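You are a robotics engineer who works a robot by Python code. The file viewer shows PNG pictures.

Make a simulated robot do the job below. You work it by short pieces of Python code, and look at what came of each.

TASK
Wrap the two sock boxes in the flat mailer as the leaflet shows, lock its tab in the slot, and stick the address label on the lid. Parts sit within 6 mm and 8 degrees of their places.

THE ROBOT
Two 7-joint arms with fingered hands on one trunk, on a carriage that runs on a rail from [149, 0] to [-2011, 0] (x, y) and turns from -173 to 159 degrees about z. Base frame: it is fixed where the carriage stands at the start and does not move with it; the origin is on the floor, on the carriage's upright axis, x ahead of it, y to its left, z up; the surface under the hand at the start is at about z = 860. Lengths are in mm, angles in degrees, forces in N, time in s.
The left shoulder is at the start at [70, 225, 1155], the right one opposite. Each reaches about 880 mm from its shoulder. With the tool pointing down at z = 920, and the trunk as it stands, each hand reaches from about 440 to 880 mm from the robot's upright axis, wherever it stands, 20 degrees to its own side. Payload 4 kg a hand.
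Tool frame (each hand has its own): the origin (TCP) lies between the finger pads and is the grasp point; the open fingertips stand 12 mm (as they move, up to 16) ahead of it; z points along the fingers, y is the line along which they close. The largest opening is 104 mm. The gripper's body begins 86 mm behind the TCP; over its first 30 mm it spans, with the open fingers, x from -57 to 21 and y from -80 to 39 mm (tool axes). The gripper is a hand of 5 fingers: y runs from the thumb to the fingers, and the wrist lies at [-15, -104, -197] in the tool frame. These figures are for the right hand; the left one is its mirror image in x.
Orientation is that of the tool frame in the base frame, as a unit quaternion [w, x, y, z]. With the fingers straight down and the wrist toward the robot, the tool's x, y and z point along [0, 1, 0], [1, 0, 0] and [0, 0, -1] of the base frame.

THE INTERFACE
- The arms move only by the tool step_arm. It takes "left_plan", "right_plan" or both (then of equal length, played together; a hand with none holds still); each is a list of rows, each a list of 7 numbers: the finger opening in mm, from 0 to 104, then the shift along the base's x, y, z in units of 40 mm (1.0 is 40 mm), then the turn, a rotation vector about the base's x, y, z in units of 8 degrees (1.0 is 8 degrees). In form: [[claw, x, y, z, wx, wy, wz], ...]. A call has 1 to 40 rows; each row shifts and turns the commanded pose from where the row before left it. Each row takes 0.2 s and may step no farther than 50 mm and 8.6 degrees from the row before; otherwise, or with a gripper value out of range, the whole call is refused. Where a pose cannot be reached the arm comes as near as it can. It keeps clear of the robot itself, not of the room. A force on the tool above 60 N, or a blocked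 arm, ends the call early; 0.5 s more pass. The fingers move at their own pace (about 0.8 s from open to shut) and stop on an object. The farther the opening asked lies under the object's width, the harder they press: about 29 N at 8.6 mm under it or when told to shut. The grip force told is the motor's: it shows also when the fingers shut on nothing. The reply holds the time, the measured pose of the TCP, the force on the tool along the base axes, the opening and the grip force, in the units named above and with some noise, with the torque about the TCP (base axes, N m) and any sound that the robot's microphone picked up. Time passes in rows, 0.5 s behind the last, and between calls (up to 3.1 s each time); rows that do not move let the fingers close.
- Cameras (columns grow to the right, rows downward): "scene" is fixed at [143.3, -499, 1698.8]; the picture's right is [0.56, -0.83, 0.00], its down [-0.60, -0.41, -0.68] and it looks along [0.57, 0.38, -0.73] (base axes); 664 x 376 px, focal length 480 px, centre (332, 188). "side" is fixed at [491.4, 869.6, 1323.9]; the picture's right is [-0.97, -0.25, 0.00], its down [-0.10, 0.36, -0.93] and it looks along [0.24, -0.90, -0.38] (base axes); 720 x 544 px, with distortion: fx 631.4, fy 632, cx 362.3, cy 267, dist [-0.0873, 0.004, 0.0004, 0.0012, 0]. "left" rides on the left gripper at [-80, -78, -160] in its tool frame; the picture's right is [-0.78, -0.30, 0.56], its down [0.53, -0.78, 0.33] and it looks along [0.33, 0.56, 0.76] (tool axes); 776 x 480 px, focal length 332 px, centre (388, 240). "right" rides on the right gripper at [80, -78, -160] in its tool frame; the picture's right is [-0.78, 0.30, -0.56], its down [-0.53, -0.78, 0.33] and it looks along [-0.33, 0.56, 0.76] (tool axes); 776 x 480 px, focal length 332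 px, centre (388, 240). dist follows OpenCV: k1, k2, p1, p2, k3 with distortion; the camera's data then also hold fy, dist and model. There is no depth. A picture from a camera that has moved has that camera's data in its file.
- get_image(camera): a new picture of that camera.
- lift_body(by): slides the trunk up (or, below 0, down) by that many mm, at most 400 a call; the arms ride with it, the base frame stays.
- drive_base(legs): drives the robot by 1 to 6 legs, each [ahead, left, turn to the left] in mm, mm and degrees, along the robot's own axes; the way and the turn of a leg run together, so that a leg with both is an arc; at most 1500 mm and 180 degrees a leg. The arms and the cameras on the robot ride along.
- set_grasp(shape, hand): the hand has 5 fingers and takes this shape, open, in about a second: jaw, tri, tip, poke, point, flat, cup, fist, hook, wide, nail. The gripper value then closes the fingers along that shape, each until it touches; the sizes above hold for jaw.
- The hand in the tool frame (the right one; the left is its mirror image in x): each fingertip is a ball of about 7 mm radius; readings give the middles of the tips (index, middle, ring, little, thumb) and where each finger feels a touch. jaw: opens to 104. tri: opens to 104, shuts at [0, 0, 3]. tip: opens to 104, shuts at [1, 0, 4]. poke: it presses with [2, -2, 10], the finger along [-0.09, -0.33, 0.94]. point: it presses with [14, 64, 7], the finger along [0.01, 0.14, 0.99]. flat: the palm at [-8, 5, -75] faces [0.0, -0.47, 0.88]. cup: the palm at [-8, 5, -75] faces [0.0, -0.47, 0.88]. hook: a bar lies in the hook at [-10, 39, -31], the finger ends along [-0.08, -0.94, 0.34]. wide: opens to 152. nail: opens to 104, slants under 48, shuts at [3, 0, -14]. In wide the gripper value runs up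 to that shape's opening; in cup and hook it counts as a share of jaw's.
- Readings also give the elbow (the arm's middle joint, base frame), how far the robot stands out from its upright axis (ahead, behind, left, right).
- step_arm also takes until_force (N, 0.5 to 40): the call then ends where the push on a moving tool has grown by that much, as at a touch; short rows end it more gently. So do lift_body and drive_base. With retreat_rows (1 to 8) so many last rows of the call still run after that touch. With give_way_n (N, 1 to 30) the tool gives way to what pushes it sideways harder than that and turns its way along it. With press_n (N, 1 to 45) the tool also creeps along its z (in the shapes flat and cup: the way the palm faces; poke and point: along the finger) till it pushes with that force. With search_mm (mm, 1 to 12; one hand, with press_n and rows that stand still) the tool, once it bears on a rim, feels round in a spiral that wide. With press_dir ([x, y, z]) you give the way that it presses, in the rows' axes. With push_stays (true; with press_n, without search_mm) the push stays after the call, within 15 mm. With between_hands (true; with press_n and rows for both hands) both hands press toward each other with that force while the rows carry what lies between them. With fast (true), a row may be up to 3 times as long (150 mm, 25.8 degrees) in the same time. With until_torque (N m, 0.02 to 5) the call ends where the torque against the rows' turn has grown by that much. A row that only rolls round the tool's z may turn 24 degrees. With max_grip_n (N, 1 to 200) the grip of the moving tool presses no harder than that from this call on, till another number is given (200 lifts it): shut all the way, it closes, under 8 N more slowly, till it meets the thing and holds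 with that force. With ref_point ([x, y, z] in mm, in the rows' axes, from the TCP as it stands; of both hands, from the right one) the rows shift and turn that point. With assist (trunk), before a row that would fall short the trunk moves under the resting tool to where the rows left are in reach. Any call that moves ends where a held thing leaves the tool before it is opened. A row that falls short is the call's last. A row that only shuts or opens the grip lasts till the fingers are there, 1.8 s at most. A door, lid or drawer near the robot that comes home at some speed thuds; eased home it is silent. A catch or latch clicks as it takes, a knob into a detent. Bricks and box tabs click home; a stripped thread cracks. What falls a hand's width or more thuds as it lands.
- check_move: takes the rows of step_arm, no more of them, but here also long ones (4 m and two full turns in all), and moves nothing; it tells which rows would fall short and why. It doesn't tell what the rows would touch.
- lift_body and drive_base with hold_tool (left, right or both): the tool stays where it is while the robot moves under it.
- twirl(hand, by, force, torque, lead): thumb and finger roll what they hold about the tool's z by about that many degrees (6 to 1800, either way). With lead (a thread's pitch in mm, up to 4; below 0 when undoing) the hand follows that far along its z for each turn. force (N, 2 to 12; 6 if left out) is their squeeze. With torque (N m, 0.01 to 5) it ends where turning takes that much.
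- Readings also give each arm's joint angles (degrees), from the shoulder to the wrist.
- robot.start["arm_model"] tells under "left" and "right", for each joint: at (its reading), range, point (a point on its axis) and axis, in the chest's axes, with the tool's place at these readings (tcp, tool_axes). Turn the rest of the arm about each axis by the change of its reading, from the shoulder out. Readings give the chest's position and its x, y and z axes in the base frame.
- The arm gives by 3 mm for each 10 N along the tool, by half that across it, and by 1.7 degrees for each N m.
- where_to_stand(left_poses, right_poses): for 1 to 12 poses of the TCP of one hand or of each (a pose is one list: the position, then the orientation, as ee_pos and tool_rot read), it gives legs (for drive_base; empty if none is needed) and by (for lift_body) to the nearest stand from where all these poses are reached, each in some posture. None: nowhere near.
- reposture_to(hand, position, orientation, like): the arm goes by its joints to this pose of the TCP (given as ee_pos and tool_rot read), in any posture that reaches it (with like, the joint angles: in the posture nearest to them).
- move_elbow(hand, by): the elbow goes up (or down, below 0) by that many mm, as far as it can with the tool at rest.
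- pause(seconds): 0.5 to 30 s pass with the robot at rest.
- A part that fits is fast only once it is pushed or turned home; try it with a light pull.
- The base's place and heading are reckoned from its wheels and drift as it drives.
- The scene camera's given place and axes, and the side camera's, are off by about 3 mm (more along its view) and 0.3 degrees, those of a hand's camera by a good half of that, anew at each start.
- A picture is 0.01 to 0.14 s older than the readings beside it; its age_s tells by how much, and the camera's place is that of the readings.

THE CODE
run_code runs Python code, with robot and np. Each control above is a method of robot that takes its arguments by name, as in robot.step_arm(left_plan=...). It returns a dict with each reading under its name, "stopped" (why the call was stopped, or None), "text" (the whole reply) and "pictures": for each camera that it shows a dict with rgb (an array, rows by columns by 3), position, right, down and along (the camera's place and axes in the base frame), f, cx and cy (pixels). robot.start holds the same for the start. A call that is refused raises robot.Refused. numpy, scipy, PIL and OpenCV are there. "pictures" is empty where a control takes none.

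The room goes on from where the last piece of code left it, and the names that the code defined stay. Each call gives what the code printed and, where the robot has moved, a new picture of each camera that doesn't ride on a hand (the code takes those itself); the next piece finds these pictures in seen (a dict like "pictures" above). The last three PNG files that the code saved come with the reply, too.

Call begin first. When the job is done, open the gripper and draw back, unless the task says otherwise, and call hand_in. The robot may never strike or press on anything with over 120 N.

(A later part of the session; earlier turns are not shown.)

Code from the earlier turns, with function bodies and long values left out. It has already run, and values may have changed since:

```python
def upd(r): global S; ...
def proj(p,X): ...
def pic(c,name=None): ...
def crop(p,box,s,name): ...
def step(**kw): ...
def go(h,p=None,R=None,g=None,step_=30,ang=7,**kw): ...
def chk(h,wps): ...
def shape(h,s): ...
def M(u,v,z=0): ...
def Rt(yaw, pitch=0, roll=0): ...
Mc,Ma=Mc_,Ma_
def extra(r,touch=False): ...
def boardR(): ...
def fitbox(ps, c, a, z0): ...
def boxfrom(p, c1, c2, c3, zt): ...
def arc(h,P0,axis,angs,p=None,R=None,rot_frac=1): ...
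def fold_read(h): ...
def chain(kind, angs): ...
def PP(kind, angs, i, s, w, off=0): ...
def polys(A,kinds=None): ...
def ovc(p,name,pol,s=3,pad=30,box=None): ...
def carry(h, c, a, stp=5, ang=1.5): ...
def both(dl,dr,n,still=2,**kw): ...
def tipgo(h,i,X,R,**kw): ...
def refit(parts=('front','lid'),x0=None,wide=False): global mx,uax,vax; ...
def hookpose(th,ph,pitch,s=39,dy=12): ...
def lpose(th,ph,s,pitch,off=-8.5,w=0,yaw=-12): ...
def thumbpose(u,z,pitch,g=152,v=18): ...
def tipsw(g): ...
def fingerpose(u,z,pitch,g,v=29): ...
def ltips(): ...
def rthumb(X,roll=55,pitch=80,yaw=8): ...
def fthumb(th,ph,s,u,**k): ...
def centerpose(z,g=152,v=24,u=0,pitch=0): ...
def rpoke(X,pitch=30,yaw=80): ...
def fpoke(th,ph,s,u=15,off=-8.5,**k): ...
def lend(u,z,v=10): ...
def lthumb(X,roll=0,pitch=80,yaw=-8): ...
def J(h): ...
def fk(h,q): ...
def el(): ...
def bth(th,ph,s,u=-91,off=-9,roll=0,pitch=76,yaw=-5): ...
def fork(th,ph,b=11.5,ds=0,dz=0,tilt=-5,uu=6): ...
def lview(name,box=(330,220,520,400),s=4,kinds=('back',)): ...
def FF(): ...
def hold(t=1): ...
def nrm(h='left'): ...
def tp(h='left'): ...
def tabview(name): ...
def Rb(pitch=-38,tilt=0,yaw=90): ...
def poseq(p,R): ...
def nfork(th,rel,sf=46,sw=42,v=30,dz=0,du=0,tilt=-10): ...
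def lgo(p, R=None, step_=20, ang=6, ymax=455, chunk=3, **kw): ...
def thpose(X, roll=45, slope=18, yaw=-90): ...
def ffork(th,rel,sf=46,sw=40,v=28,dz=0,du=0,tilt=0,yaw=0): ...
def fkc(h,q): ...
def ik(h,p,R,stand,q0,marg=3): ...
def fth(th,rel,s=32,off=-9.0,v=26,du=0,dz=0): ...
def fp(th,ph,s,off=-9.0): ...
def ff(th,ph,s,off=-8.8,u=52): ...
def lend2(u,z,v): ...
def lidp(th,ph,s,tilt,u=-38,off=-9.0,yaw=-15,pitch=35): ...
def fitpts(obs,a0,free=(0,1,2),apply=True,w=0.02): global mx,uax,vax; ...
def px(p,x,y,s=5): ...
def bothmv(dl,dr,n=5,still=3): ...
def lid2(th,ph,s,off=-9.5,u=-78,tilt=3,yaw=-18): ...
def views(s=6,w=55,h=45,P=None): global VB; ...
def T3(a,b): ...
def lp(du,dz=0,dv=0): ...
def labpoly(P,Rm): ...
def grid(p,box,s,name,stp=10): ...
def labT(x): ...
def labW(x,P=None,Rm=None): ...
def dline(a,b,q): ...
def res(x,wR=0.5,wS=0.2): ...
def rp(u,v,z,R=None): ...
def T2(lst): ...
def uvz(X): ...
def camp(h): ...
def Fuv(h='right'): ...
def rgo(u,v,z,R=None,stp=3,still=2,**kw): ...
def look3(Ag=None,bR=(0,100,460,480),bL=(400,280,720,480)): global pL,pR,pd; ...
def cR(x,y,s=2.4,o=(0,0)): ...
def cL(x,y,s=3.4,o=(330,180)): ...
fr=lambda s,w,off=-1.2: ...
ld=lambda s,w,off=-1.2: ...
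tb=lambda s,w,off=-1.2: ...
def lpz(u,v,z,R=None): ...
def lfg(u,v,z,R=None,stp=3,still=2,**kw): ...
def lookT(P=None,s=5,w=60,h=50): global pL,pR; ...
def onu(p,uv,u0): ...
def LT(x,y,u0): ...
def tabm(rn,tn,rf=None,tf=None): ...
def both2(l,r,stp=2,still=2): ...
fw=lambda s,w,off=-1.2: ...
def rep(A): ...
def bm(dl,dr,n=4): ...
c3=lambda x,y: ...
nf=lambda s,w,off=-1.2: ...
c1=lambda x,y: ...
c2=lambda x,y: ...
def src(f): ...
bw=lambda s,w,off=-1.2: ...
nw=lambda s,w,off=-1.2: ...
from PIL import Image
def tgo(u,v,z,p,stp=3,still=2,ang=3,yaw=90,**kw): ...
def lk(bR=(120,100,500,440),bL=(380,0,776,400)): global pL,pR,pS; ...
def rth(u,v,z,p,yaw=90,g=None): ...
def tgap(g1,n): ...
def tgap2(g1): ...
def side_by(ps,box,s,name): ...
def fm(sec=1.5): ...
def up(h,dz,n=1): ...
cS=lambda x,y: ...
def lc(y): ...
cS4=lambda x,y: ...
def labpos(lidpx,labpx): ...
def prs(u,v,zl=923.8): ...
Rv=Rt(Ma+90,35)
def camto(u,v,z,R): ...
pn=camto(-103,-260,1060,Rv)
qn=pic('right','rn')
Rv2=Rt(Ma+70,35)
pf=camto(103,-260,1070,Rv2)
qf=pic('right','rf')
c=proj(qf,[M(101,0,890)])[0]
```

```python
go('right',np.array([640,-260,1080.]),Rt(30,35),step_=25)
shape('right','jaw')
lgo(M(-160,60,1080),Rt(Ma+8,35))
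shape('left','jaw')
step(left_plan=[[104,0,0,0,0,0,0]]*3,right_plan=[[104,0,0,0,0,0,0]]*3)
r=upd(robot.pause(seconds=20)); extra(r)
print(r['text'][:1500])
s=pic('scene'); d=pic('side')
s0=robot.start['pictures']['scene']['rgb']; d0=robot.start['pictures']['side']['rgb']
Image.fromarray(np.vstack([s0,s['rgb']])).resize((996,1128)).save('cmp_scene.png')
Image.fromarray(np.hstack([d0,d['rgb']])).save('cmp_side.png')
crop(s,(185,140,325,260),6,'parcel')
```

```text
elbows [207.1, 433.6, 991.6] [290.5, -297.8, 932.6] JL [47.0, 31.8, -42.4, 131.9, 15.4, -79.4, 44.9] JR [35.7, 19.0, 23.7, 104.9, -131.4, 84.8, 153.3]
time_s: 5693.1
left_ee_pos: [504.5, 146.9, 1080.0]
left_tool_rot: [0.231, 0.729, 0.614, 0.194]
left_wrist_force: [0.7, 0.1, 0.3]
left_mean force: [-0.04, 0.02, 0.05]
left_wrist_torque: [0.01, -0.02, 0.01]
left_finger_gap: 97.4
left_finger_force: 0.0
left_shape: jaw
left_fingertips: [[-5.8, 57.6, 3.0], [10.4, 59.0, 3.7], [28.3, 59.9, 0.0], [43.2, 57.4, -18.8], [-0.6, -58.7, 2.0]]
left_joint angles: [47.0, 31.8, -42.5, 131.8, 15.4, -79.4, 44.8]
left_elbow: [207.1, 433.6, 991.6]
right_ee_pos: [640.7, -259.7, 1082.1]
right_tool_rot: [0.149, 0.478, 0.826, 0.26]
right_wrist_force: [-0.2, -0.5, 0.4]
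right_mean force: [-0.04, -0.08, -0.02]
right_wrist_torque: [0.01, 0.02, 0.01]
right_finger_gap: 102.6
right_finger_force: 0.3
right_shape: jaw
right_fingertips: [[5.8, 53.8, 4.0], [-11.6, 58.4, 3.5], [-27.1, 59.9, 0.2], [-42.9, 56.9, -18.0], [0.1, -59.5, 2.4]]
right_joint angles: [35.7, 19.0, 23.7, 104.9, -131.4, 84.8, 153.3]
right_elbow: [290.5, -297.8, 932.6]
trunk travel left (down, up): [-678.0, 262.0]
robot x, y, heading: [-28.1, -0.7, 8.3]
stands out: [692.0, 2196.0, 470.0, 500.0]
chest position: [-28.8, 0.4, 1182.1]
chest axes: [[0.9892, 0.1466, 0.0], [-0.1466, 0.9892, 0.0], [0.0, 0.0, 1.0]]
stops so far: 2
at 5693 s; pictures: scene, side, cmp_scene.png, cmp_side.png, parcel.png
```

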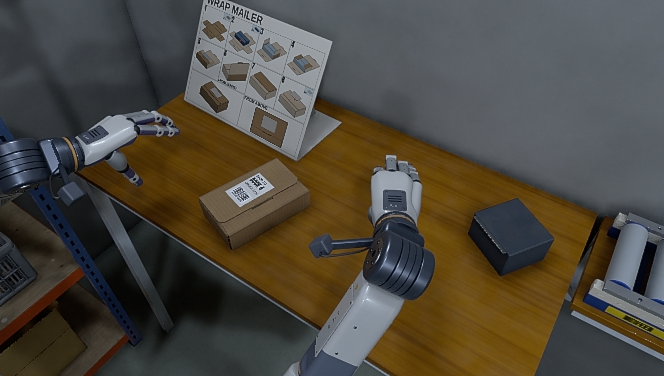

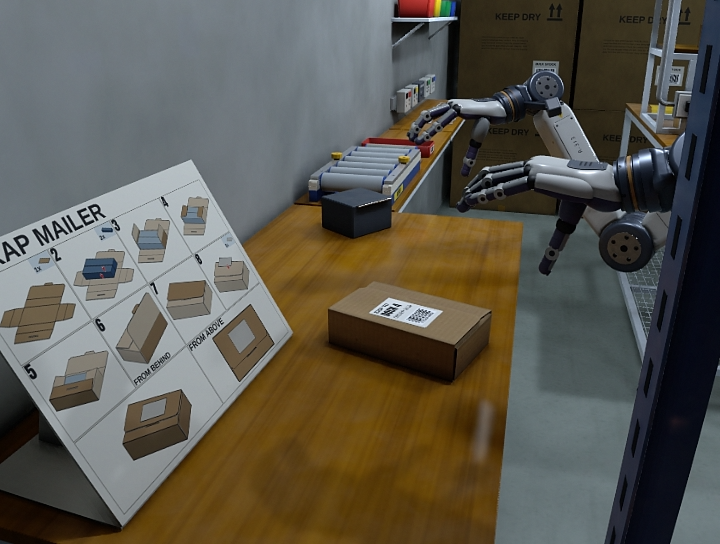

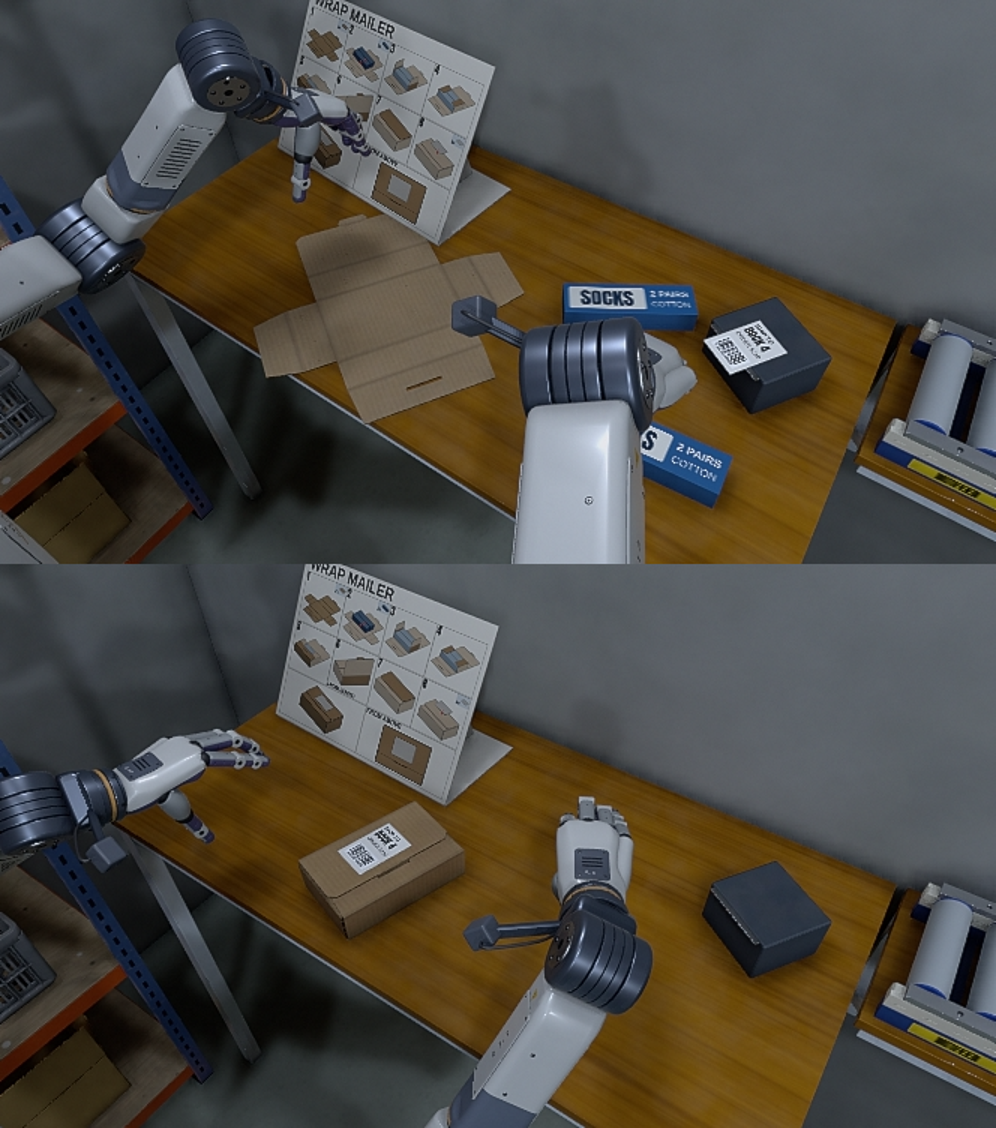

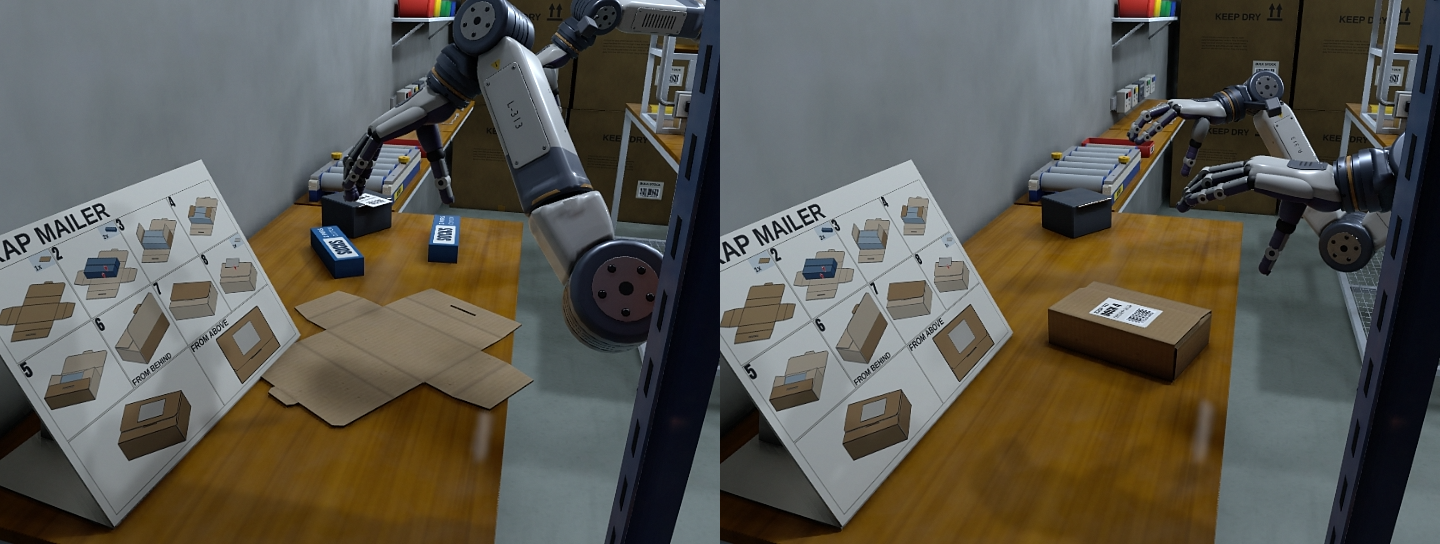

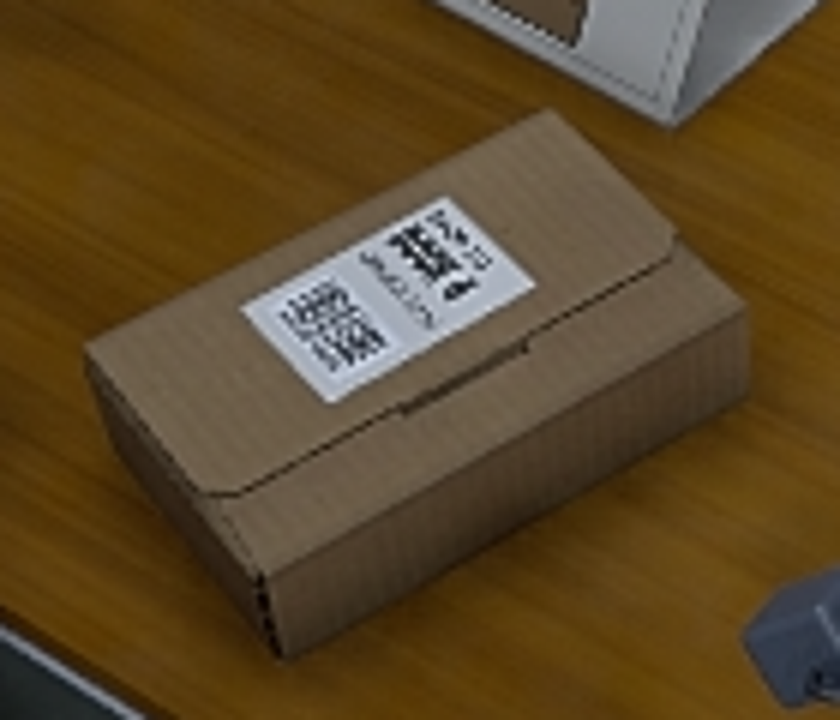

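Request:
hand_in()

```text
Handed in.
```

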